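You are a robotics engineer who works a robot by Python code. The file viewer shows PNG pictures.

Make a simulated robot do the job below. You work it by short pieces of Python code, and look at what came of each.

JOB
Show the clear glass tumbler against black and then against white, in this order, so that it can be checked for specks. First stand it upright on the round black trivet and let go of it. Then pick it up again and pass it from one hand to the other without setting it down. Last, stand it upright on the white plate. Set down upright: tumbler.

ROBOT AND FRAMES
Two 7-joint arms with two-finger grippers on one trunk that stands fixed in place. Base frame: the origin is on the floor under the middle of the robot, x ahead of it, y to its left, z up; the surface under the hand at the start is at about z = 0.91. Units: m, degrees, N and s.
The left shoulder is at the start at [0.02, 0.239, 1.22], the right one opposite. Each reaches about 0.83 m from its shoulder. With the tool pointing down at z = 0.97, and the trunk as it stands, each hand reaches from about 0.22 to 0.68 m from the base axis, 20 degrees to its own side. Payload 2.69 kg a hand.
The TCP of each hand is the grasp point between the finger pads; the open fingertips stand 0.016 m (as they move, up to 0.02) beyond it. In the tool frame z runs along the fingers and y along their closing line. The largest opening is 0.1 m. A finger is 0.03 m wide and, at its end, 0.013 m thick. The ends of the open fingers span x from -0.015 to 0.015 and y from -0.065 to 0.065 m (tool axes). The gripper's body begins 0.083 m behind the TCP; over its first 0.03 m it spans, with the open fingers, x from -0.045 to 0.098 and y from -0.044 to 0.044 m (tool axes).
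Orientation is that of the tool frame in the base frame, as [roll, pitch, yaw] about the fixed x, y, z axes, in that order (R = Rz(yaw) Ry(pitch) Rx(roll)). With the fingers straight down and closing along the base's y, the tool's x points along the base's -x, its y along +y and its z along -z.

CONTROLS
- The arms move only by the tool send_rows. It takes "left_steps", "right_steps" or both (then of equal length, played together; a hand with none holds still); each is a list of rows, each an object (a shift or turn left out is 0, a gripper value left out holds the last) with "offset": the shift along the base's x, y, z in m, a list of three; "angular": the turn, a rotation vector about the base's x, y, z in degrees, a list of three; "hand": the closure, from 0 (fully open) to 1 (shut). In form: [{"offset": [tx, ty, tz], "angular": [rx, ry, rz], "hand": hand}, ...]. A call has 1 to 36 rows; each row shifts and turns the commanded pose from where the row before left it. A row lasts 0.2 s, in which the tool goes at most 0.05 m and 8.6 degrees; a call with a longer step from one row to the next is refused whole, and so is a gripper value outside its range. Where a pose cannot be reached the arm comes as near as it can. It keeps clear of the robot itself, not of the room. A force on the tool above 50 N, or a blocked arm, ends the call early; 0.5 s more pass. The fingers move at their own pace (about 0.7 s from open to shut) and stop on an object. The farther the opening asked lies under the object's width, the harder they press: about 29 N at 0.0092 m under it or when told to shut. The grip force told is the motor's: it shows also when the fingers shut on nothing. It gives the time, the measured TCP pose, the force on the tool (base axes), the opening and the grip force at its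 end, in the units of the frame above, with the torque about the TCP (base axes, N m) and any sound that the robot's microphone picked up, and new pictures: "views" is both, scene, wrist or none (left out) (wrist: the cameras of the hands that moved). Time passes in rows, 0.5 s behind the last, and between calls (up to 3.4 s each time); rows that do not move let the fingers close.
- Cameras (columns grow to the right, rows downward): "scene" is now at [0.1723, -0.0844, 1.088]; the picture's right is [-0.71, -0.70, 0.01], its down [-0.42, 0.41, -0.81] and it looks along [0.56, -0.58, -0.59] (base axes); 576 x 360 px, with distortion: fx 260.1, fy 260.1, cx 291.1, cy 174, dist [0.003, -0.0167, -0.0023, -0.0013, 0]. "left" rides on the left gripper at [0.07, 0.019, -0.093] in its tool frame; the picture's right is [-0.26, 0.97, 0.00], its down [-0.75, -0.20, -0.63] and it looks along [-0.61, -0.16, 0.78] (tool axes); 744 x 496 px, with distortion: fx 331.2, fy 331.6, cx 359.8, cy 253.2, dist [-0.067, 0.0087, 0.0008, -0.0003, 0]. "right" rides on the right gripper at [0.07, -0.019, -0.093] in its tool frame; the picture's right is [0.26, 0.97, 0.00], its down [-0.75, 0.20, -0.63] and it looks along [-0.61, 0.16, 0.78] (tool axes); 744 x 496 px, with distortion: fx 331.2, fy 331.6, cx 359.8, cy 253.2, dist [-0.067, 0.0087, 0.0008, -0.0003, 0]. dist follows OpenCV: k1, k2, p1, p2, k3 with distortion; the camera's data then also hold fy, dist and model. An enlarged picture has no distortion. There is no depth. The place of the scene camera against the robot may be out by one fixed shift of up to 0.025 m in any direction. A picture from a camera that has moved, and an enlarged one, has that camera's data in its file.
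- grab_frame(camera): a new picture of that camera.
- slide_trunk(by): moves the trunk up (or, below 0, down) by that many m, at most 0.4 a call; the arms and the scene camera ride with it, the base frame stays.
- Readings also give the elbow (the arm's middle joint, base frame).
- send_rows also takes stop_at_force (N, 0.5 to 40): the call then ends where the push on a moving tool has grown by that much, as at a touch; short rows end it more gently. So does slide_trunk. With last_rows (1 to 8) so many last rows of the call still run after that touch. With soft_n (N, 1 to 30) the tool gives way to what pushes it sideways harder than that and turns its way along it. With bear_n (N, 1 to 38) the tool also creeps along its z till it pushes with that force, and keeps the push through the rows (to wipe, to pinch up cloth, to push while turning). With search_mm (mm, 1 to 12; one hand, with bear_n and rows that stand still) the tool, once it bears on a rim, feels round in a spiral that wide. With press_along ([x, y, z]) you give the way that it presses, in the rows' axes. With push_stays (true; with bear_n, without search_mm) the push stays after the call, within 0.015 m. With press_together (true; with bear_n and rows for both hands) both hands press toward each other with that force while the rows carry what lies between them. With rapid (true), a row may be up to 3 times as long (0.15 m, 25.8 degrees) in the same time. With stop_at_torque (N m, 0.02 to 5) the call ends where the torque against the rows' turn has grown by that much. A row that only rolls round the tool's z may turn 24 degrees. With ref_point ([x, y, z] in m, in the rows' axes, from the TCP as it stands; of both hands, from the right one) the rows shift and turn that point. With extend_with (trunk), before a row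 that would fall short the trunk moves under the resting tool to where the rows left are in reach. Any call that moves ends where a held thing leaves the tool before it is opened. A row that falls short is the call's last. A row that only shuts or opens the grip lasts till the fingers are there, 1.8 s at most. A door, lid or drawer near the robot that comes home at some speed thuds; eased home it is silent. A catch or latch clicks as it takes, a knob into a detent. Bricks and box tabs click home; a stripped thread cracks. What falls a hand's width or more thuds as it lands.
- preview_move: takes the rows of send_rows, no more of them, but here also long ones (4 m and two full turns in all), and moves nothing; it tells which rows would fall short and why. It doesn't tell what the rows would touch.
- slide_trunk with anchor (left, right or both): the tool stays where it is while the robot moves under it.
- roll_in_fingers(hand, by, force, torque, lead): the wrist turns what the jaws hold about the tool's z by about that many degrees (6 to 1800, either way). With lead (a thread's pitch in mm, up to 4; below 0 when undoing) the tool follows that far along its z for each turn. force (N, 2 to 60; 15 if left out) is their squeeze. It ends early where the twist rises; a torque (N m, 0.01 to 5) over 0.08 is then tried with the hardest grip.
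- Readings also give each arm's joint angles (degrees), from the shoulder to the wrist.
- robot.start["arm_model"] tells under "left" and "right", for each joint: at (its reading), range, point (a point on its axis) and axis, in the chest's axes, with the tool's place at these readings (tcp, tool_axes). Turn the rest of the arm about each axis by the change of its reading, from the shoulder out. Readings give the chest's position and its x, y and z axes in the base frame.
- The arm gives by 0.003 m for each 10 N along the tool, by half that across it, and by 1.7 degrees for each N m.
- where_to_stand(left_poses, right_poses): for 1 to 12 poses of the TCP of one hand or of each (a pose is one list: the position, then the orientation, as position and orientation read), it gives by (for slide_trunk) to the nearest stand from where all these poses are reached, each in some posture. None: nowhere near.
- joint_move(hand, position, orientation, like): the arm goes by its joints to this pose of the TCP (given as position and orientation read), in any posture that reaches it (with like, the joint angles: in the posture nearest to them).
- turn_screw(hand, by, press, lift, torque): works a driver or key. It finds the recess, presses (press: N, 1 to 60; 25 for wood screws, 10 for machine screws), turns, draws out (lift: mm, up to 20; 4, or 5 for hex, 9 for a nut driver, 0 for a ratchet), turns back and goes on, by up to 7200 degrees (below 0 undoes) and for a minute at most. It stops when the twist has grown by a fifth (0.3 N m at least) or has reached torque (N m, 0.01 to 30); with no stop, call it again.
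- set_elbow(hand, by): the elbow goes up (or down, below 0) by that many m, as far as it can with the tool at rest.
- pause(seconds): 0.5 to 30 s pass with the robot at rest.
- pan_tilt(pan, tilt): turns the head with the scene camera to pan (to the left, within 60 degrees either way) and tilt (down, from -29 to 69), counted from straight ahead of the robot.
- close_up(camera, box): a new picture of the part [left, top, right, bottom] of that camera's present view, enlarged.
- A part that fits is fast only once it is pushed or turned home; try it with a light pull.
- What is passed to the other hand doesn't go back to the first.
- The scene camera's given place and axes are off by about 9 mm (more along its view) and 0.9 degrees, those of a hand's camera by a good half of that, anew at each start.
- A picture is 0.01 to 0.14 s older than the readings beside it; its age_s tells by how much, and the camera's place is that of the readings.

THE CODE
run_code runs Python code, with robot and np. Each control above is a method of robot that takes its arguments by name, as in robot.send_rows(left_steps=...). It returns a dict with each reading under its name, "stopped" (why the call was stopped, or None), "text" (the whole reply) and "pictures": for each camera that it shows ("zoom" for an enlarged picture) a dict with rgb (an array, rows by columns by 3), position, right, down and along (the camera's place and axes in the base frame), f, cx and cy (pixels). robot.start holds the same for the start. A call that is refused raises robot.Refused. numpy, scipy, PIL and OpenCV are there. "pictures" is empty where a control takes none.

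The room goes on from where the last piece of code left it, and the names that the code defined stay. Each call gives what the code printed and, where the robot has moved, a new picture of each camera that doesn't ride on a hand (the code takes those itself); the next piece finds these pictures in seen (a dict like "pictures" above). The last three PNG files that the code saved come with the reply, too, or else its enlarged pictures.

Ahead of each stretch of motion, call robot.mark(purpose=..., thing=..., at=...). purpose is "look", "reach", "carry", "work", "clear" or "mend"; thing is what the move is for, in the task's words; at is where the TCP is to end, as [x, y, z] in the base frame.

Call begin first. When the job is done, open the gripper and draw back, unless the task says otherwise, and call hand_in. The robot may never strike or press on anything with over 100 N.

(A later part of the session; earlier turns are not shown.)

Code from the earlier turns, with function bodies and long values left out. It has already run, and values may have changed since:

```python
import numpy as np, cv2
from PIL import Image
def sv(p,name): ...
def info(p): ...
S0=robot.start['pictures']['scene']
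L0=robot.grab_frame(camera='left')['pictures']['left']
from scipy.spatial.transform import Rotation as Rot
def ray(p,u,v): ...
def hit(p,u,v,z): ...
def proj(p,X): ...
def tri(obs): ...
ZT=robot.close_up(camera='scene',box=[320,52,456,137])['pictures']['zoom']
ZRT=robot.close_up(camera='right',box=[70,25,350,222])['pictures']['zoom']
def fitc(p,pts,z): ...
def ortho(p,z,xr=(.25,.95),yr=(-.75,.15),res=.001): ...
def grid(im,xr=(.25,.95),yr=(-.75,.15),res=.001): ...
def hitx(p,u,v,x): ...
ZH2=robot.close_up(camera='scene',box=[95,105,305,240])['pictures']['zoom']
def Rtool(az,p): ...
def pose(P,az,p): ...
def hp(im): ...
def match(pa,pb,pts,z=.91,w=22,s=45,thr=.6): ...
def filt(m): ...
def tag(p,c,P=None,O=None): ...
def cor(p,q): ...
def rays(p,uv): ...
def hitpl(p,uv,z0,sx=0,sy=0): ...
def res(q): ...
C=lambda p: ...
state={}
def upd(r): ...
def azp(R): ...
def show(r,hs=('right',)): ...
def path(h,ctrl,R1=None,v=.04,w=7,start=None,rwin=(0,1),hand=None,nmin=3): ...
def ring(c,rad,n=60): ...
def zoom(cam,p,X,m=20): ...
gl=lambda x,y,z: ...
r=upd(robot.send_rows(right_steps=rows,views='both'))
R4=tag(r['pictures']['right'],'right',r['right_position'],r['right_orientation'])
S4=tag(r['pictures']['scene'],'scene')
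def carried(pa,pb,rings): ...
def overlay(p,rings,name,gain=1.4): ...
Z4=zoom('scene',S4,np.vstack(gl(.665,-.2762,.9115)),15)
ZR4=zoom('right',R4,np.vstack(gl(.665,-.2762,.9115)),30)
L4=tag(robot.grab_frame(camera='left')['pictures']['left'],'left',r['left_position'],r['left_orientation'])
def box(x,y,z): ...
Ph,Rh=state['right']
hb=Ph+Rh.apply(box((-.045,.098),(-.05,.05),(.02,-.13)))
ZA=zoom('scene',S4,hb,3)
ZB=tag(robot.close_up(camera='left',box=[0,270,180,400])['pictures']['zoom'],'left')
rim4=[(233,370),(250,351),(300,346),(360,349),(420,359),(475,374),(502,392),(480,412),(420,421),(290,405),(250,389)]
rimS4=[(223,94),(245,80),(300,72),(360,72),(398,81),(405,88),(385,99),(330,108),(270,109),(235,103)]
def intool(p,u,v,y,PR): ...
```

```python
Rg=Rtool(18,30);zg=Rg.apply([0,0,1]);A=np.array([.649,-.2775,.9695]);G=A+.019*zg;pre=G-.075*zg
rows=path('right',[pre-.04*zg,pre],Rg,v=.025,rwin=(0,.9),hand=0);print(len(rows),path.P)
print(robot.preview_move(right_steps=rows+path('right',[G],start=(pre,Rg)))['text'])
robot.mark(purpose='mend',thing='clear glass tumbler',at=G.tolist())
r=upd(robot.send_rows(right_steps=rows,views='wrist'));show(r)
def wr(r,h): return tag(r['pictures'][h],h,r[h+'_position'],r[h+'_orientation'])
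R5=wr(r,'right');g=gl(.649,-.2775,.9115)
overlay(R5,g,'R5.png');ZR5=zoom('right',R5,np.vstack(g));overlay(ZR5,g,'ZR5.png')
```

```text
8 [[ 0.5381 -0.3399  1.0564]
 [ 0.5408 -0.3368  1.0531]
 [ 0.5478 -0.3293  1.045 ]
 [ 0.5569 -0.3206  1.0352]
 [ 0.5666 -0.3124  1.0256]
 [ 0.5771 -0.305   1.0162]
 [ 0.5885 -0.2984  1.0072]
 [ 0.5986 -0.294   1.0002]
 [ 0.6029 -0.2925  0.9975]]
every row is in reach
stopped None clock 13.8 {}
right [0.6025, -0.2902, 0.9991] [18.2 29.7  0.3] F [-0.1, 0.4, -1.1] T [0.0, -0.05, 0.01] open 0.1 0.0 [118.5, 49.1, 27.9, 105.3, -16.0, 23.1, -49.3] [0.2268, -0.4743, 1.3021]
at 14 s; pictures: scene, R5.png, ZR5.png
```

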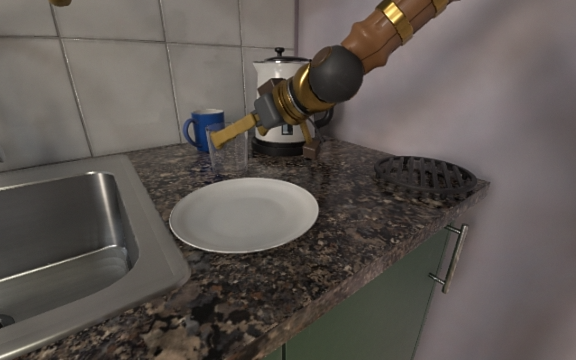

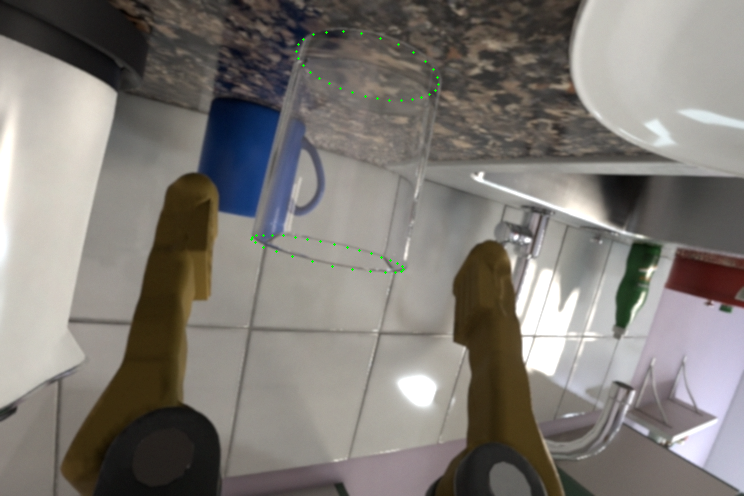

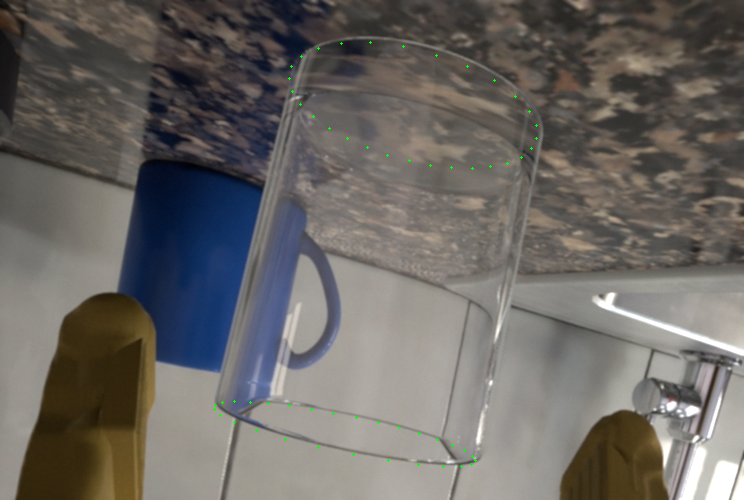

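```python
A=np.array([.6487,-.2767,.969]);G=A+.019*zg
robot.mark(purpose='mend',thing='clear glass tumbler',at=G.tolist())
r=upd(robot.send_rows(right_steps=path('right',[G],Rg,v=.015),views='both'));show(r)
R6=wr(r,'right');g=gl(.6487,-.2767,.9105);overlay(R6,g,'R6.png')
S6=tag(r['pictures']['scene'],'scene');Z6=zoom('scene',S6,np.vstack(g),30);overlay(Z6,[],'Z6.png')
```

```text
stopped None clock 15.6 {}
right [0.6633, -0.2707, 0.9586] [18.2 30.4  0.1] F [-0.8, -0.7, 0.0] T [0.03, 0.02, -0.01] open 0.1 0.0 [104.9, 40.5, 36.8, 87.7, -18.9, 18.5, -44.0] [0.2738, -0.436, 1.2607]
at 16 s; pictures: scene, R6.png, Z6.png
```

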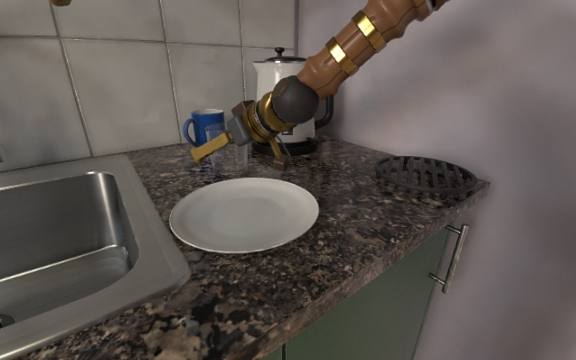

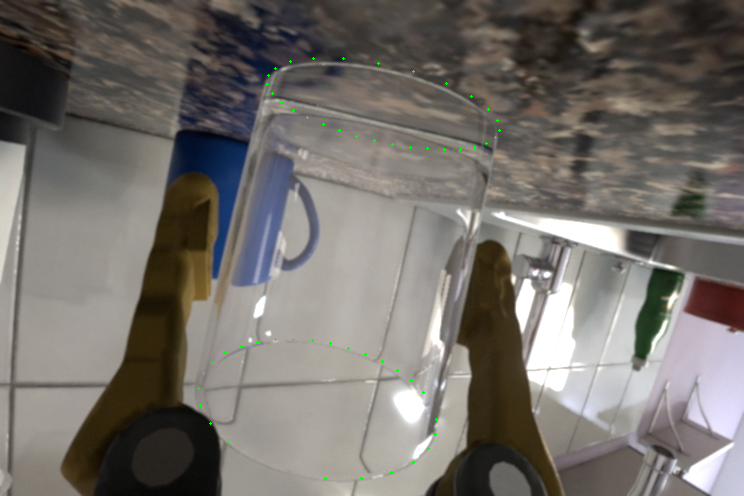

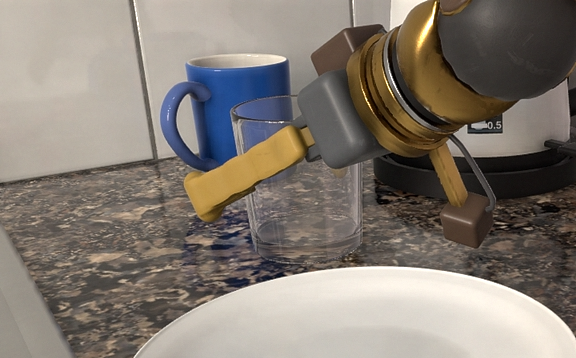

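```python
r=upd(robot.send_rows(right_steps=[{'hand':1.0}],views='wrist'));show(r)
R7=wr(r,'right');overlay(R7,g,'R7.png')
if .08<r['right_opening']<.095:
    robot.mark(purpose='carry',thing='clear glass tumbler to the round black trivet',at=[.39,-.56,.98])
    r=upd(robot.send_rows(right_steps=[{'offset':[0,0,d]} for d in (.003,.006,.006)],views='wrist'));show(r)
    R8=wr(r,'right');overlay(R8,carried(R7,R8,g),'R8.png')
```

```text
stopped None clock 16.7 {}
right [0.6635, -0.2714, 0.9594] [17.9 30.2 -0.1] F [0.4, -0.4, -1.1] T [-0.03, -0.03, -0.01] open 0.0857 29.0 [104.8, 40.5, 36.9, 87.7, -19.0, 18.8, -44.0] [0.2731, -0.4358, 1.2632]
stopped None clock 18.0 {}
right [0.6646, -0.2711, 0.9749] [18.1 30.2  0.1] F [-1.0, 0.1, -3.4] T [0.04, -0.02, -0.01] open 0.0857 28.7 [107.9, 40.2, 35.0, 89.0, -17.3, 18.2, -44.0] [0.2717, -0.4338, 1.2783]
at 18 s; pictures: scene, R7.png, R8.png
```

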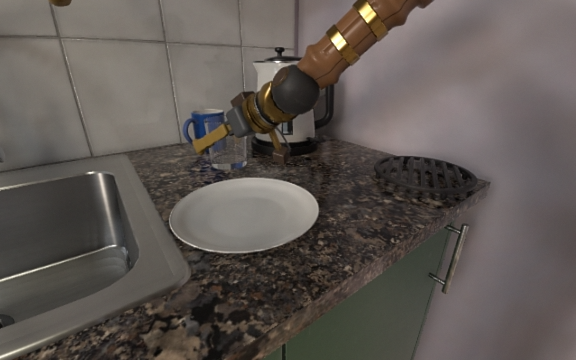

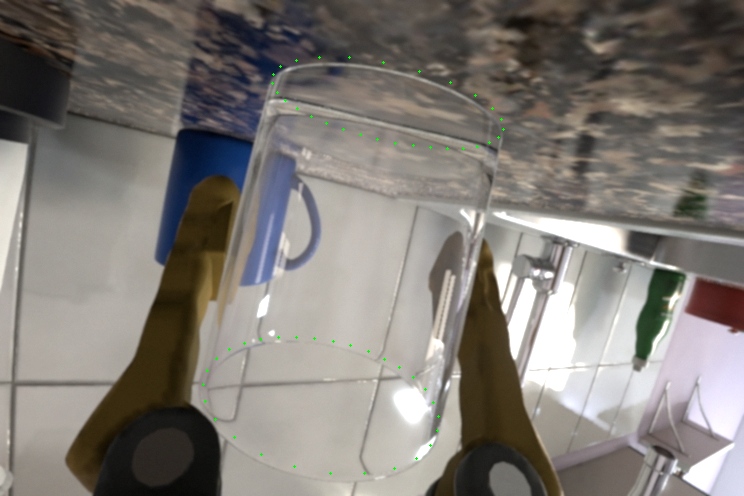

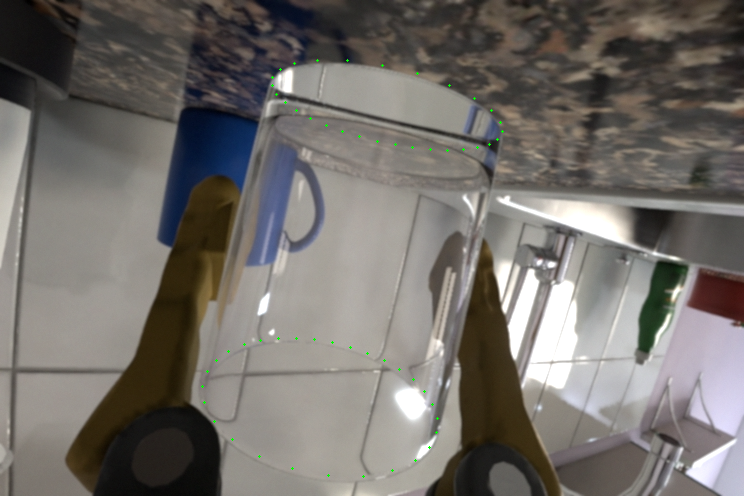

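```python
from scipy.spatial import cKDTree
def intoolx(p,u,v,x,P,R):
    o,d=ray(C(p),u,v);o=R.inv().apply(o-P);d=R.inv().apply(d);return o+d*(x-o[0])/d[0]
for n,(u,v,x) in dict(o0=(458,70,.008),o1=(449,125,.008),o2=(470,205,.008),o3=(486,255,.008),o4=(504,310,.010),tip=(478,338,0),i3=(447,305,-.009),i2=(429,227,-.009),i1=(440,200,-.008),i0=(416,120,-.008)).items():
    print(n,intoolx(ZH2,u,v,x,L0['P'],L0['R']))
def prism(poly,hw,step=.002):
    poly=np.array(poly);lo=poly.min(0);hi=poly.max(0)
    pts=[a+(b-a)*t for a,b in zip(poly,np.roll(poly,-1,0)) for t in np.linspace(0,1,int(np.linalg.norm(b-a)/step)+2)]
    inner=[(y,z) for y in np.arange(lo[0],hi[0],step) for z in np.arange(lo[1],hi[1],step) if cv2.pointPolygonTest((poly*1000).astype(np.float32),(y*1000,z*1000),False)>0]
    return np.array([[x,*p] for p in pts for x in np.linspace(-hw,hw,int(2*hw/step)+2)]+[[x,*p] for p in inner for x in (-hw,hw)])
def bx(x,y,z,step=.004):
    P=prism([(y[0],z[0]),(y[1],z[0]),(y[1],z[1]),(y[0],z[1])],(x[1]-x[0])/2,step);P[:,0]+=(x[0]+x[1])/2;return P
fing=np.vstack([prism([(.033,-.065),(.047,-.073),(.047,-.05),(.054,-.027),(.062,0),(.049,.003),(.042,-.0217),(.046,-.024)],.0105),prism([(.049,.002),(.0625,-.002),(.065,.009),(.061,.016),(.053,.015)],.015)])
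body=np.vstack([bx((-.023,.023),(-.044,.044),(-.118,-.083)),bx((-.047,-.02),(-.016,.016),(-.12,-.083)),bx((-.012,.012),(.0215,.0415),(-.083,-.064)),bx((-.012,.012),(-.0415,-.0215),(-.083,-.064)),bx((-.04,.04),(-.04,.04),(-.25,-.118),.008)])
def campts(h):
    s=1 if h=='left' else -1
    M=np.array([[-.26*s,.97,0],[-.75,-.2*s,-.63],[-.61,-.16*s,.78]]);return np.array([.07,.019*s,-.093])+bx((-.014,.014),(-.013,.013),(-.025,0))@M
def handpts(h,op):
    a=(0.1-op)/2/.078;c,s=np.cos(a),np.sin(a);F=fing.copy();d=F[:,1:]-[.0315,-.0735]
    F[:,1]=.0315+d[:,0]*c-d[:,1]*s;F[:,2]=-.0735+d[:,0]*s+d[:,1]*c
    return np.vstack([F,F*[1,-1,1],body,campts(h)])
flip=Rot.from_euler('z',180,degrees=True)
def placed(h,op,R,hh,z0,back=0): return R.apply(handpts(h,op)+[0,0,-z0-back])+[0,0,hh]
for pR,hR in ((10,.025),(15,.025),(20,.025),(30,.028)):
  for pL,hL,up in ((0,.07,1),(5,.072,1),(10,.072,1),(28,.072,0)):
    RR=Rtool(90,pR);RL=Rtool(-90,pL)*(flip if up else Rot.identity());out=[]
    for oR,oL in ((.083,.1),(.083,.087),(.1,.087)):
        out.append(cKDTree(placed('right',oR,RR,hR,-.021)).query(placed('left',oL,RL,hL,-.021 if up else -.017))[0].min())
    print(pR,hR,pL,hL,up,np.round(out,4),'left low',placed('left',.087,RL,hL,-.021 if up else -.017)[:,2].min().round(3))
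```

```text
o0 [ 0.008  -0.049  -0.0738]
o1 [ 0.008  -0.0463 -0.0544]
o2 [ 0.008  -0.054  -0.0274]
o3 [ 0.008  -0.0597 -0.0108]
o4 [ 0.01   -0.0656  0.0073]
tip [ 0.     -0.0589  0.0172]
i3 [-0.009  -0.0494  0.0064]
i2 [-0.009  -0.0424 -0.0208]
i1 [-0.008  -0.0459 -0.0305]
i0 [-0.008  -0.0367 -0.059 ]
10 0.025 0 0.07 1 [0.0147 0.0118 0.0118] left low 0.023
10 0.025 5 0.072 1 [0.0141 0.0112 0.0112] left low 0.031
10 0.025 10 0.072 1 [0.0121 0.0089 0.0088] left low 0.036
10 0.025 28 0.072 0 [0.0089 0.0035 0.003 ] left low 0.026
15 0.025 0 0.07 1 [0.0115 0.0084 0.0084] left low 0.023
15 0.025 5 0.072 1 [0.0111 0.0077 0.0077] left low 0.031
15 0.025 10 0.072 1 [0.0096 0.0055 0.0053] left low 0.036
15 0.025 28 0.072 0 [0.008  0.0016 0.0011] left low 0.026
20 0.025 0 0.07 1 [0.0087 0.0049 0.0048] left low 0.023
20 0.025 5 0.072 1 [0.0085 0.0042 0.0041] left low 0.031
20 0.025 10 0.072 1 [0.0077 0.002  0.002 ] left low 0.036
20 0.025 28 0.072 0 [0.0072 0.0006 0.0002] left low 0.026
30 0.028 0 0.07 1 [0.0043 0.0005 0.0002] left low 0.023
30 0.028 5 0.072 1 [0.0046 0.0004 0.0006] left low 0.031
30 0.028 10 0.072 1 [0.0046 0.0004 0.0006] left low 0.036
30 0.028 28 0.072 0 [0.0043 0.0003 0.0003] left low 0.026
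at 18 s; pictures: none, as the robot has not moved
```

```python
a=np.linspace(0,2*np.pi,120)
GL=np.vstack([np.stack([(.0345+.0045*h/.091)*np.cos(a),(.0345+.0045*h/.091)*np.sin(a),0*a+h],1) for h in np.linspace(0,.091,46)])
for pR,hR in ((10,.022),(15,.022),(20,.022),(25,.022),(30,.022),(30,.026)):
  for daz,pL in ((0,80),(0,70),(180,80),(20,80)):
    RR=Rtool(0,pR);RL=Rtool(daz,pL);out=[]
    for oR,oL in ((.081,.1),(.081,.087),(.1,.087)):
        Lp=placed('left',oL,RL,.081,-.0217)
        out.append(cKDTree(placed('right',oR,RR,hR,-.019)).query(Lp)[0].min())
    out.append(min(cKDTree(placed('right',.1,RR,hR,-.019)+[-b,0,0]).query(Lp)[0].min() for b in (.01,.02,.03,.04)))
    Rp=placed('right',.081,RR,hR,-.019);nb=2*len(fing)
    print(pR,hR,daz,pL,np.round(out,4),'right fingers low',Rp[:nb,2].min().round(4),'cam low',Rp[:,2].min().round(3),'body-glass',cKDTree(GL).query(Rp[nb:])[0].min().round(4))
```

```text
10 0.022 0 80 [0.0099 0.0062 0.0051 0.0058] right fingers low 0.0006 cam low -0.06 body-glass 0.0109
10 0.022 0 70 [0.0095 0.0064 0.0057 0.0056] right fingers low 0.0006 cam low -0.06 body-glass 0.0109
10 0.022 180 80 [0.0113 0.0083 0.0078 0.0068] right fingers low 0.0006 cam low -0.06 body-glass 0.0109
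10 0.022 20 80 [0.0057 0.0028 0.002  0.0037] right fingers low 0.0006 cam low -0.06 body-glass 0.0109
15 0.022 0 80 [0.0092 0.0053 0.0041 0.0067] right fingers low -0.0023 cam low -0.051 body-glass 0.009
15 0.022 0 70 [0.0092 0.0061 0.0053 0.0077] right fingers low -0.0023 cam low -0.051 body-glass 0.009
15 0.022 180 80 [0.0115 0.0073 0.0065 0.0084] right fingers low -0.0023 cam low -0.051 body-glass 0.009
15 0.022 20 80 [0.0036 0.0007 0.0003 0.0021] right fingers low -0.0023 cam low -0.051 body-glass 0.009
20 0.022 0 80 [0.0085 0.0042 0.0031 0.0064] right fingers low -0.0051 cam low -0.042 body-glass 0.0053
20 0.022 0 70 [0.0089 0.0057 0.0048 0.0082] right fingers low -0.0051 cam low -0.042 body-glass 0.0053
20 0.022 180 80 [0.0106 0.005  0.0042 0.0069] right fingers low -0.0051 cam low -0.042 body-glass 0.0053
20 0.022 20 80 [0.0024 0.0001 0.0007 0.0008] right fingers low -0.0051 cam low -0.042 body-glass 0.0053
25 0.022 0 80 [0.0079 0.0029 0.0021 0.006 ] right fingers low -0.0076 cam low -0.031 body-glass 0.0007
25 0.022 0 70 [0.0013 0.0013 0.0013 0.0034] right fingers low -0.0076 cam low -0.031 body-glass 0.0007
25 0.022 180 80 [0.0095 0.0027 0.0019 0.0054] right fingers low -0.0076 cam low -0.031 body-glass 0.0007
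25 0.022 20 80 [0.0014 0.0005 0.0006 0.0004] right fingers low -0.0076 cam low -0.031 body-glass 0.0007
30 0.022 0 80 [0.0059 0.0017 0.0009 0.0055] right fingers low -0.01 cam low -0.021 body-glass 0.0003
30 0.022 0 70 [0.0014 0.0014 0.0014 0.0008] right fingers low -0.01 cam low -0.021 body-glass 0.0003
30 0.022 180 80 [0.0085 0.0015 0.0007 0.0037] right fingers low -0.01 cam low -0.021 body-glass 0.0003
30 0.022 20 80 [0.0006 0.0005 0.0002 0.0005] right fingers low -0.01 cam low -0.021 body-glass 0.0003
30 0.026 0 80 [0.0032 0.0005 0.0005 0.0021] right fingers low -0.006 cam low -0.017 body-glass 0.0004
30 0.026 0 70 [0.0011 0.0009 0.0008 0.0003] right fingers low -0.006 cam low -0.017 body-glass 0.0004
30 0.026 180 80 [0.0069 0.0002 0.0002 0.0007] right fingers low -0.006 cam low -0.017 body-glass 0.0004
30 0.026 20 80 [0.0004 0.0001 0.0001 0.0003] right fingers low -0.006 cam low -0.017 body-glass 0.0004
at 18 s; pictures: none, as the robot has not moved
```

```python
print('handle top',tri([(C(S0),420,140),(C(ZRT),361,68)]),tri([(C(S4),465,226),(C(ZRT),361,68)]))
print('edge',[hit(C(ZRT),u,v,.9105) for u,v in ((160,38),(300,74),(500,135),(700,200))],[hit(C(ZRT),u,v,.9105) for u,v in ((300,67),(500,127),(700,192))])
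print('edge S',[hit(C(ZT),u,v,.9105) for u,v in ((527,186),(450,233),(350,296),(260,350))])
S8=tag(seen['scene'],'scene')
edge=np.array([[.299,y,.9105] for y in np.arange(-.65,-.42,.01)])
ZT8=zoom('scene',S8,np.vstack([ring([.387,-.559,.929],.089),edge,[[.27,-.55,.84]]]),5);overlay(ZT8,[edge,ring([.387,-.559,.929],.089),ring([.362,-.553,.9325],.0345,30)],'ZT8.png')
def clear_env(P):
    dx=.298-P[:,0];dz=P[:,2]-.9105
    dc=np.where((dx>0)&(dz>0),np.hypot(dx,dz),np.maximum(dx,dz)).min()
    dr=np.hypot(P[:,0]-.387,P[:,1]+.559)-.090;dz=np.maximum(P[:,2]-.933,.91-P[:,2])
    dt=np.where((dr>0)&(dz>0),np.hypot(dr,dz),np.maximum(dr,dz))
    return np.round([dc,dt[:2*len(fing)].min(),dt[2*len(fing):].min(),P[:,1].min()+.652],4)
for az in (0,-15,-25,-35):
    for p,h in ((8,.026),(12,.028)):
        print(az,p,h,clear_env(placed('right',.1,Rtool(az,p),h,-.021)+[.362,-.553,.9325]))
def longrow(a,b,hand=None):
    d={'offset':(b[0]-a[0]).tolist(),'angular':(b[1]*a[1].inv()).as_rotvec(degrees=True).tolist()}
    if hand is not None:d['hand']=hand
    return d
def grip(B,R,h,z0): return (np.array(B)+[0,0,h]-z0*R.apply([0,0,1]),R)
TB=np.array([.362,-.553,.9325]);HB=np.array([.45,-.25,1.01]);PB=np.array([.464,-.219,.915])
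for azh in (90,75):
    seq=[state['right'],grip(TB+[0,0,.03],Rtool(-15,30),.058,-.019),grip(TB,Rtool(-15,30),.058,-.019),grip(TB,Rtool(-15,20),.058,.06),grip(TB,Rtool(-15,9),.026,-.021),grip(TB+[0,0,.09],Rtool(-15,9),.026,-.021),grip(HB,Rtool(azh,9),.026,-.021)]
    RL=Rtool(azh-180,5)*flip
    sl=[state['left']]*6+[grip(HB,RL,.072,.07),grip(HB,RL,.072,-.021)];seq.append(seq[-1])
    print(azh,robot.preview_move(right_steps=[longrow(a,b) for a,b in zip(seq,seq[1:])],left_steps=[longrow(a,b) for a,b in zip(sl,sl[1:])])['text'])
```

```text
handle top (array([ 0.2988, -0.5832,  0.838 ]), [np.float64(0.0011037832325441678), np.float64(0.0011037832325441436)]) (array([ 0.3   , -0.5835,  0.8367]), [np.float64(0.00010027098267997892), np.float64(0.00010027098267996446)])
edge [array([ 0.2978, -0.6348,  0.9105]), array([ 0.2966, -0.5806,  0.9105]), array([ 0.2984, -0.4979,  0.9105]), array([ 0.3021, -0.407 ,  0.9105])] [array([ 0.294 , -0.5804,  0.9105]), array([ 0.2953, -0.4981,  0.9105]), array([ 0.2988, -0.4077,  0.9105])]
edge S [array([ 0.2977, -0.6507,  0.9105]), array([ 0.2993, -0.5646,  0.9105]), array([ 0.3002, -0.4729,  0.9105]), array([ 0.3019, -0.4084,  0.9105])]
0 8 0.026 [0.0098 0.0055 0.0114 0.034 ]
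0 12 0.028 [0.0142 0.0051 0.0179 0.034 ]
-15 8 0.026 [0.0103 0.0055 0.0114 0.028 ]
-15 12 0.028 [0.0151 0.0051 0.0179 0.0278]
-25 8 0.026 [0.0072 0.0055 0.0114 0.0267]
-25 12 0.028 [0.0117 0.0051 0.0179 0.0264]
-35 8 0.026 [0.0019 0.0055 0.0114 0.0268]
-35 12 0.028 [0.0059 0.0051 0.0179 0.0265]
90 every row is in reach
75 every row is in reach
at 18 s; pictures: scene, ZT8.png
```

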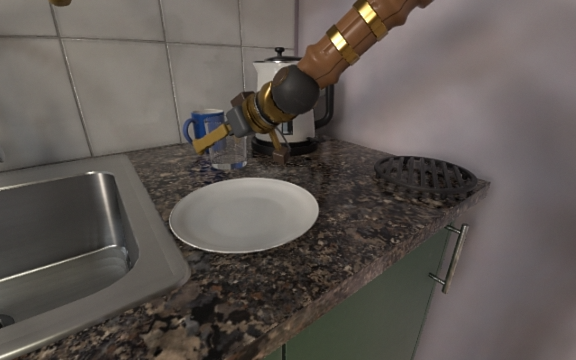

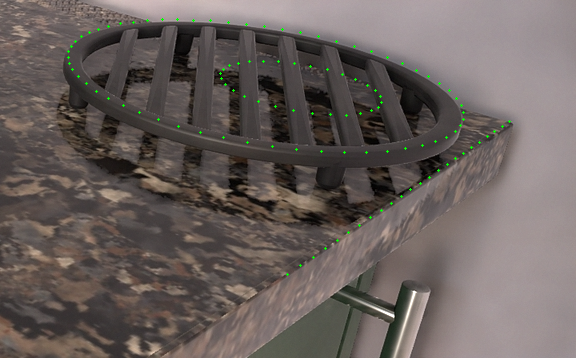

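```python
Rt=Rtool(-12,30.2);TB=np.array([.363,-.555,.9325])
fw=lambda az:np.array([np.cos(np.radians(az)),np.sin(np.radians(az)),0])
Pt=TB+.0157*fw(-12)+[0,0,.0489]
rows=path('right',[[.655,-.275,1.018],[.55,-.35,1.026],Pt+[0,0,.05],Pt+[0,0,.011]],Rt,v=.032,rwin=(.08,.9))
print(len(rows),robot.preview_move(right_steps=rows)['text'])
robot.mark(purpose='carry',thing='clear glass tumbler to the round black trivet',at=Pt.tolist())
r=upd(robot.send_rows(right_steps=rows,views='both'));show(r)
R9=wr(r,'right');S9=tag(r['pictures']['scene'],'scene')
g9=carried(R7,R9,g);print(g9[1][:-1].mean(0))
overlay(R9,g9+[ring([.387,-.559,.929],.089),edge],'R9.png')
Z9=zoom('scene',S9,np.vstack(g9+[ring([.387,-.559,.929],.089)]),15);overlay(Z9,g9,'Z9.png')
```

```text
18 every row is in reach
stopped None clock 22.1 {}
right [0.3782, -0.5583, 0.9914] [-12.1  30.3  -0.4] F [-0.5, -0.5, -1.8] T [-0.03, -0.02, 0.02] open 0.0857 29.6 [163.4, 53.5, -49.0, 123.0, -48.4, 45.4, -9.9] [0.089, -0.5115, 1.3831]
[ 0.3626 -0.5558  0.9425]
at 22 s; pictures: scene, R9.png, Z9.png
```

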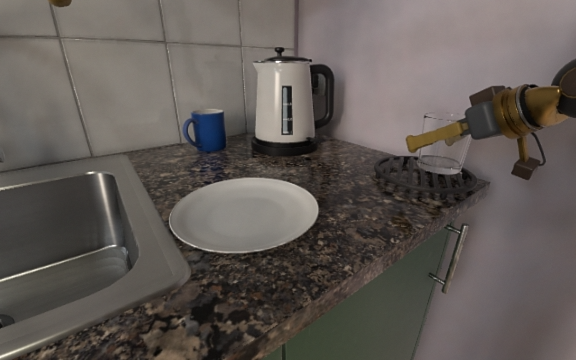

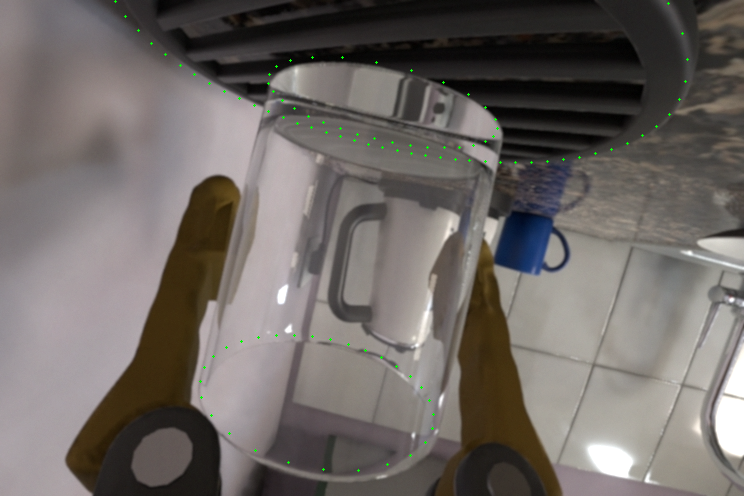

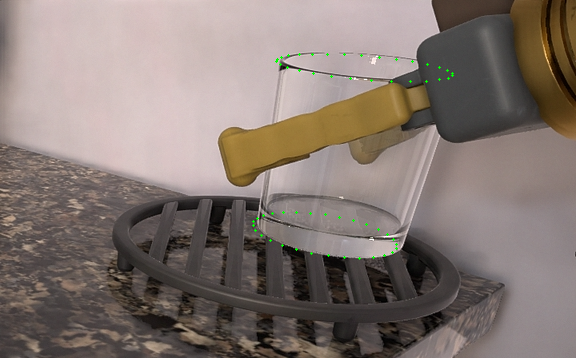

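```python
r=upd(robot.send_rows(right_steps=[{'offset':[0,0,-d]} for d in (.003,.003,.002,.002,.0015,.0015,.0015,.0015,.0015)],stop_at_force=3,views='both'));show(r)
R10=wr(r,'right');S10=tag(r['pictures']['scene'],'scene')
g10=carried(R7,R10,g);print(g10[1][:-1].mean(0))
overlay(R10,g10+[ring([.387,-.559,.929],.089),edge],'R10.png')
Z10=zoom('scene',S10,np.vstack(g9+[ring([.387,-.559,.929],.089)]),15);overlay(Z10,[],'Z10.png')
```

```text
stopped stopped in row 9 (right hand): the force on the tool changed by as much as was asked; the commanded pose now lies on the row's line, as far along as the tool got clock 24.5 {}
right [0.3779, -0.5558, 0.9778] [-12.   30.2  -0.2] F [1.1, -0.3, -2.7] T [-0.02, -0.03, -0.02] open 0.0857 28.9 [153.9, 51.7, -45.4, 121.9, -48.8, 51.1, -5.6] [0.12, -0.5056, 1.3743]
[ 0.3624 -0.5531  0.9289]
at 24 s; pictures: scene, R10.png, Z10.png
```

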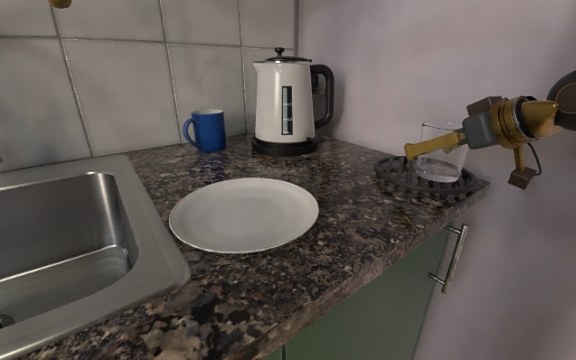

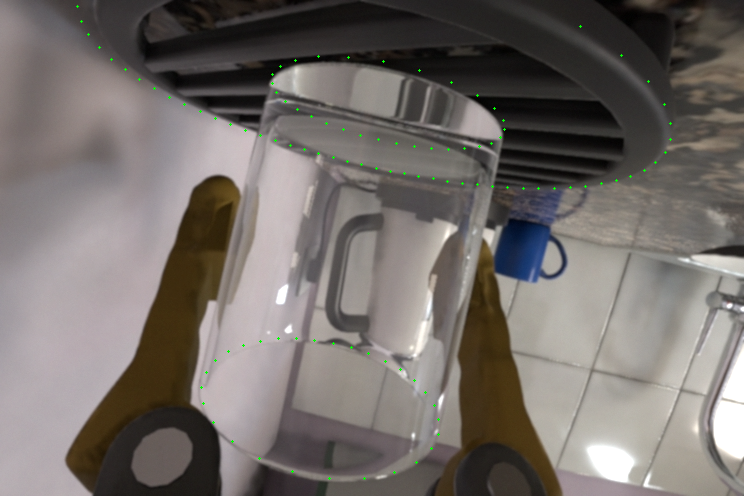

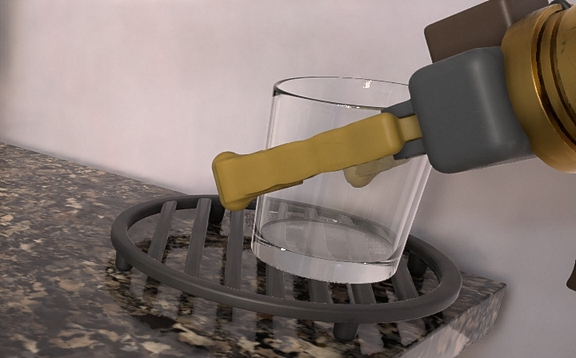

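```python
r=upd(robot.send_rows(right_steps=[{'offset':[0,0,-.0015]},{},{},{},{}],views='none'));show(r);print(r.get('right_mean force'))
```

```text
stopped None clock 25.5 {}
right [0.3763, -0.558, 0.9769] [-12.   30.2  -0. ] F [0.7, 0.7, 0.4] T [0.08, -0.05, 0.01] open 0.0857 28.7 [153.9, 51.9, -45.6, 121.6, -49.1, 51.0, -5.3] [0.1183, -0.5061, 1.3764]
[0.38, 0.36, -0.23]
at 26 s; pictures: scene
```

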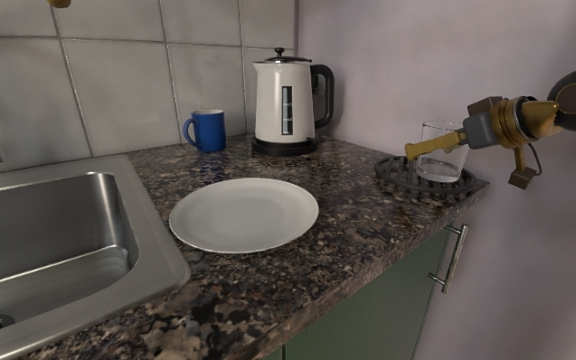

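```python
TB=np.array([.3612,-.5545,.928]);R2g=Rtool(-12,10)
pre2=grip(TB,R2g,.029,.075)
robot.mark(purpose='clear',thing='clear glass tumbler on the round black trivet',at=pre2[0].tolist())
P0=state['right'][0]
rows=[{'hand':0.0}]+path('right',[P0-.04*fw(-12)+[0,0,.002],pre2[0]],R2g,v=.02,w=5,rwin=(.1,1))
print(len(rows),robot.preview_move(right_steps=rows)['text'])
r=upd(robot.send_rows(right_steps=rows,views='both'));show(r)
R11=wr(r,'right');S11=tag(r['pictures']['scene'],'scene')
g=gl(*TB);overlay(R11,g+[edge],'R11.png')
ZR11=zoom('right',R11,np.vstack(g));overlay(ZR11,g,'ZR11.png')
Z11=zoom('scene',S11,np.vstack(g9+[ring([.387,-.559,.929],.089)]),15);overlay(Z11,[],'Z11.png')
```

```text
7 every row is in reach
stopped None clock 27.8 {}
right [0.2898, -0.5389, 0.9698] [-12.   10.2  -0.3] F [0.5, 0.4, -0.2] T [-0.01, -0.03, -0.04] open 0.1001 0.0 [147.8, 66.1, -56.7, 125.2, -64.0, 88.3, -13.4] [0.0917, -0.5423, 1.3032]
at 28 s; pictures: scene, R11.png, ZR11.png, Z11.png
```

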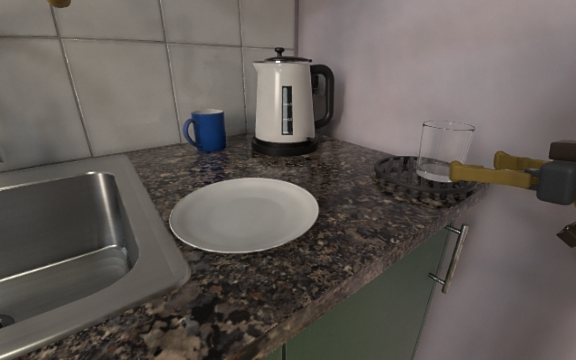

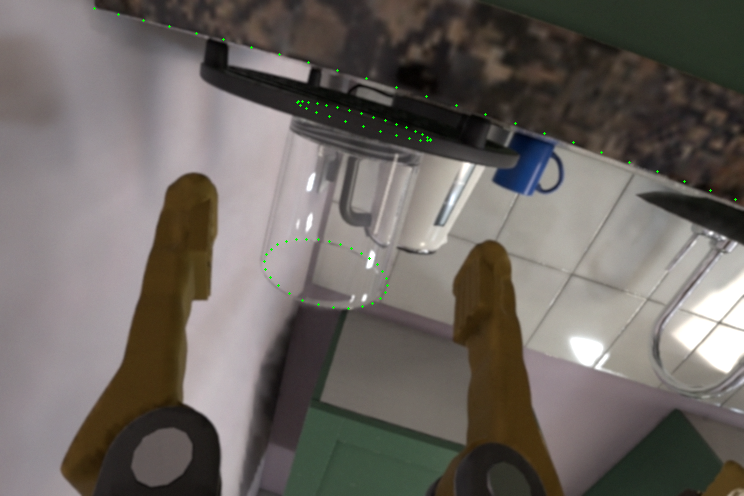

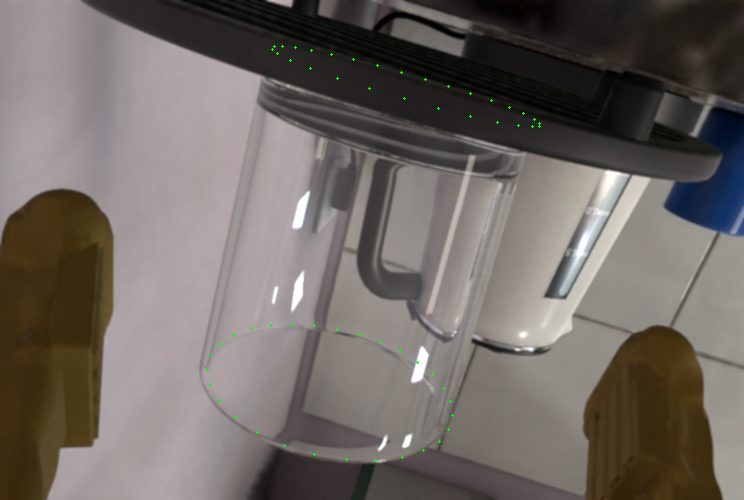

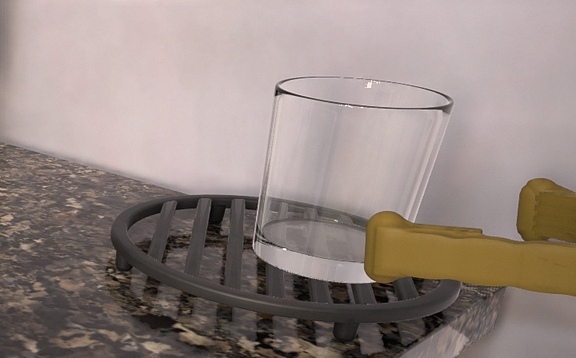

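```python
print('ring top',hitx(C(ZR11),400,128,.302),hitx(C(ZR11),690,180,.345))
r=upd(robot.pause(seconds=1.5))
TB=np.array([.361,-.5554,.928]);G2=grip(TB,R2g,.027,-.021)
robot.mark(purpose='reach',thing='clear glass tumbler',at=G2[0].tolist())
r=upd(robot.send_rows(right_steps=path('right',[G2[0]],R2g,v=.016),views='both'));show(r);print(G2[0])
R12=wr(r,'right');S12=tag(r['pictures']['scene'],'scene')
g=gl(*TB);overlay(R12,g+[edge],'R12.png')
Z12=tag(robot.close_up(camera='scene',box=[365,105,560,230])['pictures']['zoom'],'scene');overlay(Z12,[],'Z12.png')
```

```text
ring top [ 0.302  -0.5471  0.9304] [ 0.345  -0.4835  0.929 ]
stopped None clock 31.9 {}
right [0.3823, -0.5594, 0.9505] [-12.1   9.7   0.1] F [0.3, 0.0, 0.0] T [-0.01, 0.0, 0.01] open 0.1001 0.1 [148.6, 73.3, -38.5, 113.4, -58.5, 68.9, -16.4] [0.0778, -0.5547, 1.2721]
[ 0.3812 -0.5597  0.9514]
at 32 s; pictures: scene, R12.png, Z12.png
```

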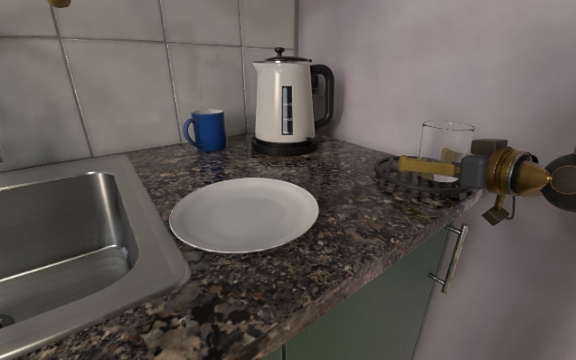

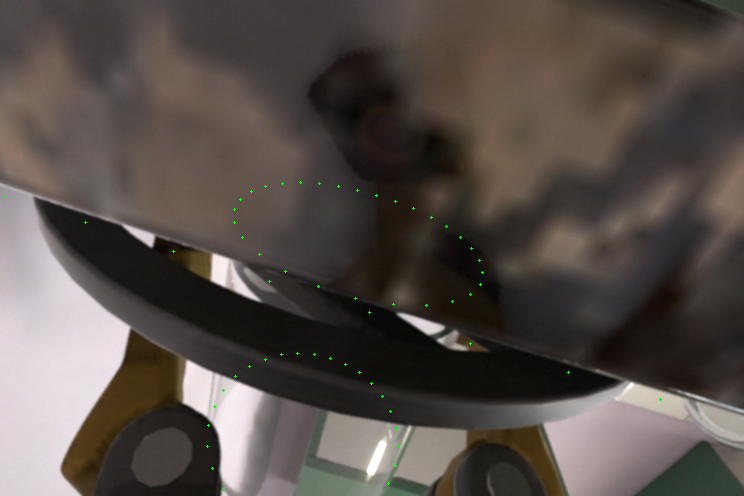

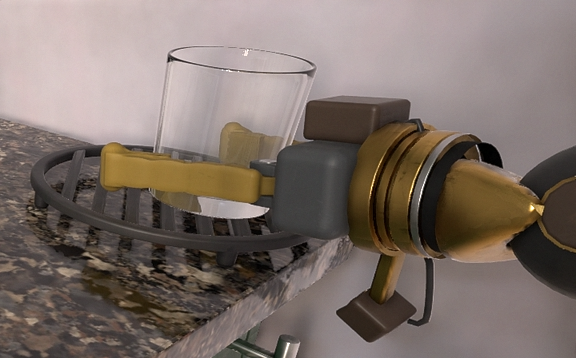

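```python
r=upd(robot.send_rows(right_steps=[{'hand':1.0}],views='wrist'));show(r)
R13=wr(r,'right')
if .074<r['right_opening']<.09:
    robot.mark(purpose='carry',thing='clear glass tumbler to the left hand',at=[.45,-.23,1.03])
    r=upd(robot.send_rows(right_steps=[{'offset':[-.15*d,0,d]} for d in (.003,.005,.004)],views='wrist'));show(r)
    R14=wr(r,'right');overlay(R14,[],'R14.png')
Z14=tag(robot.close_up(camera='scene',box=[365,105,560,230])['pictures']['zoom'],'scene');overlay(Z14,[],'Z14.png')
```

```text
stopped None clock 33.0 {}
right [0.3819, -0.5596, 0.9503] [-11.9   9.8   0.1] F [-1.4, 0.5, -1.0] T [-0.05, -0.07, -0.04] open 0.0799 29.1 [148.5, 73.2, -38.6, 113.2, -59.0, 68.9, -16.0] [0.0778, -0.5547, 1.2721]
stopped None clock 34.1 {}
right [0.379, -0.5591, 0.9619] [-11.7   9.9   0.2] F [0.0, 0.5, -2.6] T [-0.03, -0.03, 0.01] open 0.0799 29.1 [149.8, 70.2, -41.1, 115.1, -58.1, 70.4, -14.4] [0.0853, -0.5479, 1.2879]
at 34 s; pictures: scene, R14.png, Z14.png
```

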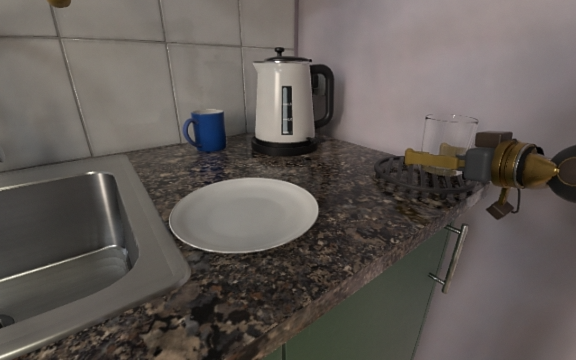

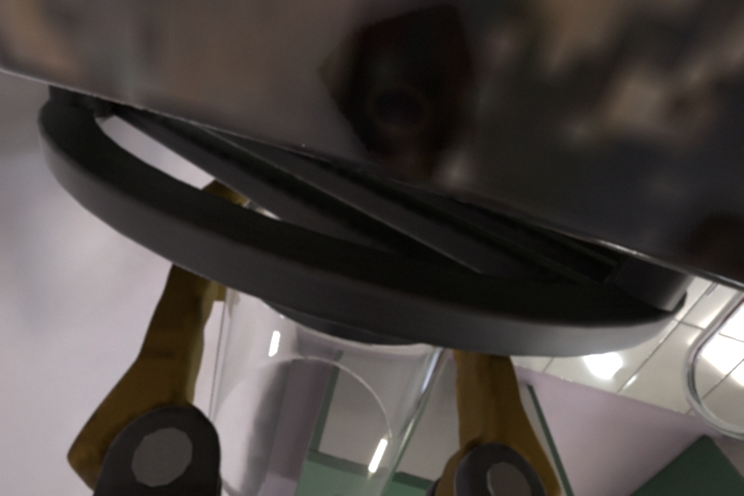

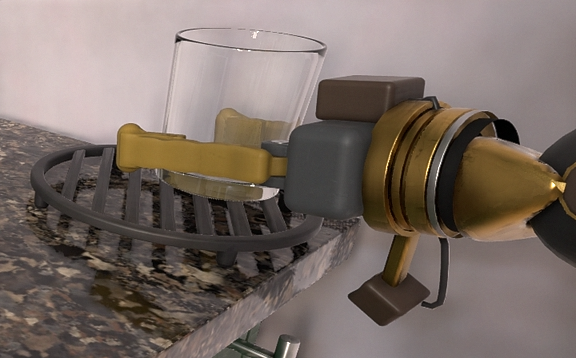

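```python
# tumbler in the right tool frame
gR=[R13['R'].inv().apply(X-R13['P']) for X in gl(*TB)];bR=R13['R'].inv().apply(TB-R13['P']);aR=R13['R'].inv().apply([0,0,1]);print(bR,aR)
azh=80;RH=Rtool(azh,9.8);HB=np.array([.455,-.25,1.012]);PH=HB-RH.apply(bR)
RL=Rtool(azh-180,5)*flip;preL=grip(HB,RL,.072,.075);GLp=grip(HB,RL,.072,-.021)
P0=state['right'][0]
n=24
rr=path('right',[P0+[-.012,0,.06],P0+[-.012,.01,.10],[.42,-.40,PH[2]+.015],PH],RH,v=.04,w=8,rwin=(.18,.96),nmin=n);PR=path.P
rl=path('left',[preL[0]-.06*RL.apply([0,0,1]),preL[0]],RL,v=.04,w=8,rwin=(0,.96),nmin=n,hand=0);PL=path.P
print(len(rr),len(rl))
Ra=state['right'][1];Rb=state['left'][1];hr=handpts('right',.08);hl=handpts('left',.1);GLr=R13['R'].inv().apply(GL+TB-R13['P'])
for i,(a_,b_) in enumerate(zip(rr,rl)):
    Ra=Rot.from_rotvec(a_['angular'],degrees=True)*Ra;Rb=Rot.from_rotvec(b_['angular'],degrees=True)*Rb
    X=PR[i+1]+Ra.apply(hr);Y=PL[i+1]+Rb.apply(hl)
    print(i,PR[i+1],azp(Ra),clear_env(X),cKDTree(np.vstack([X,PR[i+1]+Ra.apply(GLr)])[::5]).query(Y[::5])[0].min().round(3))
print(robot.preview_move(right_steps=rr+[{},{'offset':[-.02,-.13,.02]},{}],left_steps=rl+[longrow(preL,GLp),{},longrow(GLp,grip(PB,RL,.072,-.021))])['text'])
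```

```text
[ 0.0256 -0.0002 -0.0172] [-0.9854  0.0018 -0.1702]
24 24
0 [ 0.3783 -0.5591  0.9655] [-11.7   9.9   0.2] [0.0171 0.0143 0.0201 0.0368] 0.458
1 [ 0.3769 -0.5591  0.9728] [-11.7   9.9   0.2] [0.0186 0.0215 0.0189 0.0368] 0.453
2 [ 0.3748 -0.5589  0.9838] [-11.7   9.9   0.2] [0.0214 0.0325 0.0203 0.0369] 0.447
3 [ 0.3722 -0.5585  0.9984] [-11.7   9.9   0.2] [0.0309 0.0472 0.023  0.0373] 0.439
4 [ 0.3693 -0.5575  1.0168] [-11.7   9.9   0.2] [0.0467 0.0656 0.0306 0.0383] 0.429
5 [ 0.3671 -0.5549  1.0385] [-11.4   9.9   0.2] [0.0667 0.0873 0.0474 0.041 ] 0.414
6 [ 0.3708 -0.5404  1.0532] [-5.2  9.9  0.2] [0.0783 0.102  0.0587 0.0562] 0.388
7 [ 0.3778 -0.5194  1.0567] [1.1 9.9 0.2] [0.0777 0.1055 0.059  0.0787] 0.359
8 [ 0.3852 -0.4982  1.057 ] [7.3 9.8 0.2] [0.0735 0.1058 0.0557 0.0821] 0.331
9 [ 0.3926 -0.477   1.0558] [13.5  9.8  0.2] [0.0686 0.1046 0.0503 0.0771] 0.304
10 [ 0.3999 -0.4558  1.054 ] [19.7  9.8  0.2] [0.0644 0.1028 0.0455 0.0732] 0.28
11 [ 0.4065 -0.4344  1.0522] [25.9  9.8  0.2] [0.0622 0.1019 0.0419 0.071 ] 0.256
12 [ 0.4128 -0.4129  1.0503] [32.1  9.8  0.1] [0.0604 0.1049 0.0392 0.0706] 0.234
13 [ 0.4188 -0.3913  1.0485] [38.3  9.8  0.1] [0.0585 0.1124 0.0374 0.0723] 0.213
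14 [ 0.4246 -0.3697  1.0466] [44.6  9.8  0.1] [0.0566 0.1164 0.0368 0.0762] 0.195
15 [ 0.4302 -0.348   1.0447] [50.8  9.8  0.1] [0.0547 0.1203 0.0382 0.0826] 0.175
16 [ 0.4356 -0.3262  1.0428] [57.   9.8  0.1] [0.0528 0.129  0.0442 0.0917] 0.151
17 [ 0.4409 -0.3045  1.0409] [63.2  9.8  0. ] [0.0509 0.1423 0.0581 0.1035] 0.127
18 [ 0.446  -0.2832  1.039 ] [69.3  9.8  0. ] [0.0491 0.1591 0.0762 0.1179] 0.1
19 [ 0.4502 -0.2651  1.0375] [74.4  9.8  0. ] [0.0475 0.1758 0.0911 0.1323] 0.075
20 [ 0.4536 -0.2506  1.0362] [78.6  9.8  0. ] [0.0462 0.1892 0.1001 0.1453] 0.057
21 [ 0.456  -0.2397  1.0352] [80.   9.8 -0. ] [0.0453 0.1967 0.101  0.156 ] 0.044
22 [ 0.4577 -0.2325  1.0346] [80.   9.8 -0. ] [0.0447 0.2025 0.1017 0.1632] 0.037
23 [ 0.4585 -0.229   1.0343] [80.   9.8 -0. ] [0.0444 0.2055 0.1019 0.1668] 0.034
every row is in reach
at 34 s; pictures: scene
```

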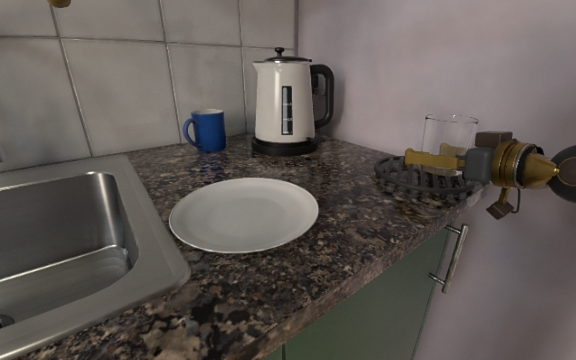

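```python
robot.mark(purpose='carry',thing='clear glass tumbler to the left hand',at=PH.tolist())
r=upd(robot.send_rows(right_steps=rr,left_steps=rl,views='both'));show(r,('right','left'))
R15=wr(r,'right');L15=wr(r,'left');S15=tag(r['pictures']['scene'],'scene')
inR=lambda:[state['right'][0]+state['right'][1].apply(X) for X in gR]
g=inR();print(g[0][:-1].mean(0),g[1][:-1].mean(0))
overlay(R15,g,'R15.png');overlay(L15,g,'L15.png');ZL15=zoom('left',L15,np.vstack(g));overlay(ZL15,g,'ZL15.png',1.1)
```

```text
stopped None clock 39.9 {}
right [0.4599, -0.2304, 1.0348] [80.1  9.6  0.2] F [0.0, -1.0, -2.3] T [0.05, -0.03, 0.01] open 0.0799 29.1 [121.8, 28.8, -7.9, 97.7, -113.7, 80.7, 21.0] [0.2722, -0.399, 1.3425]
left [0.4646, -0.177, 1.0912] [79.9  5.4  0. ] F [-0.8, -0.1, 0.0] T [-0.04, 0.05, 0.01] open 0.0999 0.0 [97.2, 7.8, 60.0, 78.3, 40.4, -39.4, 52.8] [0.339, 0.2581, 1.2486]
[ 0.4565 -0.2517  1.1034] [ 0.4564 -0.2513  1.0124]
at 40 s; pictures: scene, R15.png, L15.png, ZL15.png
```

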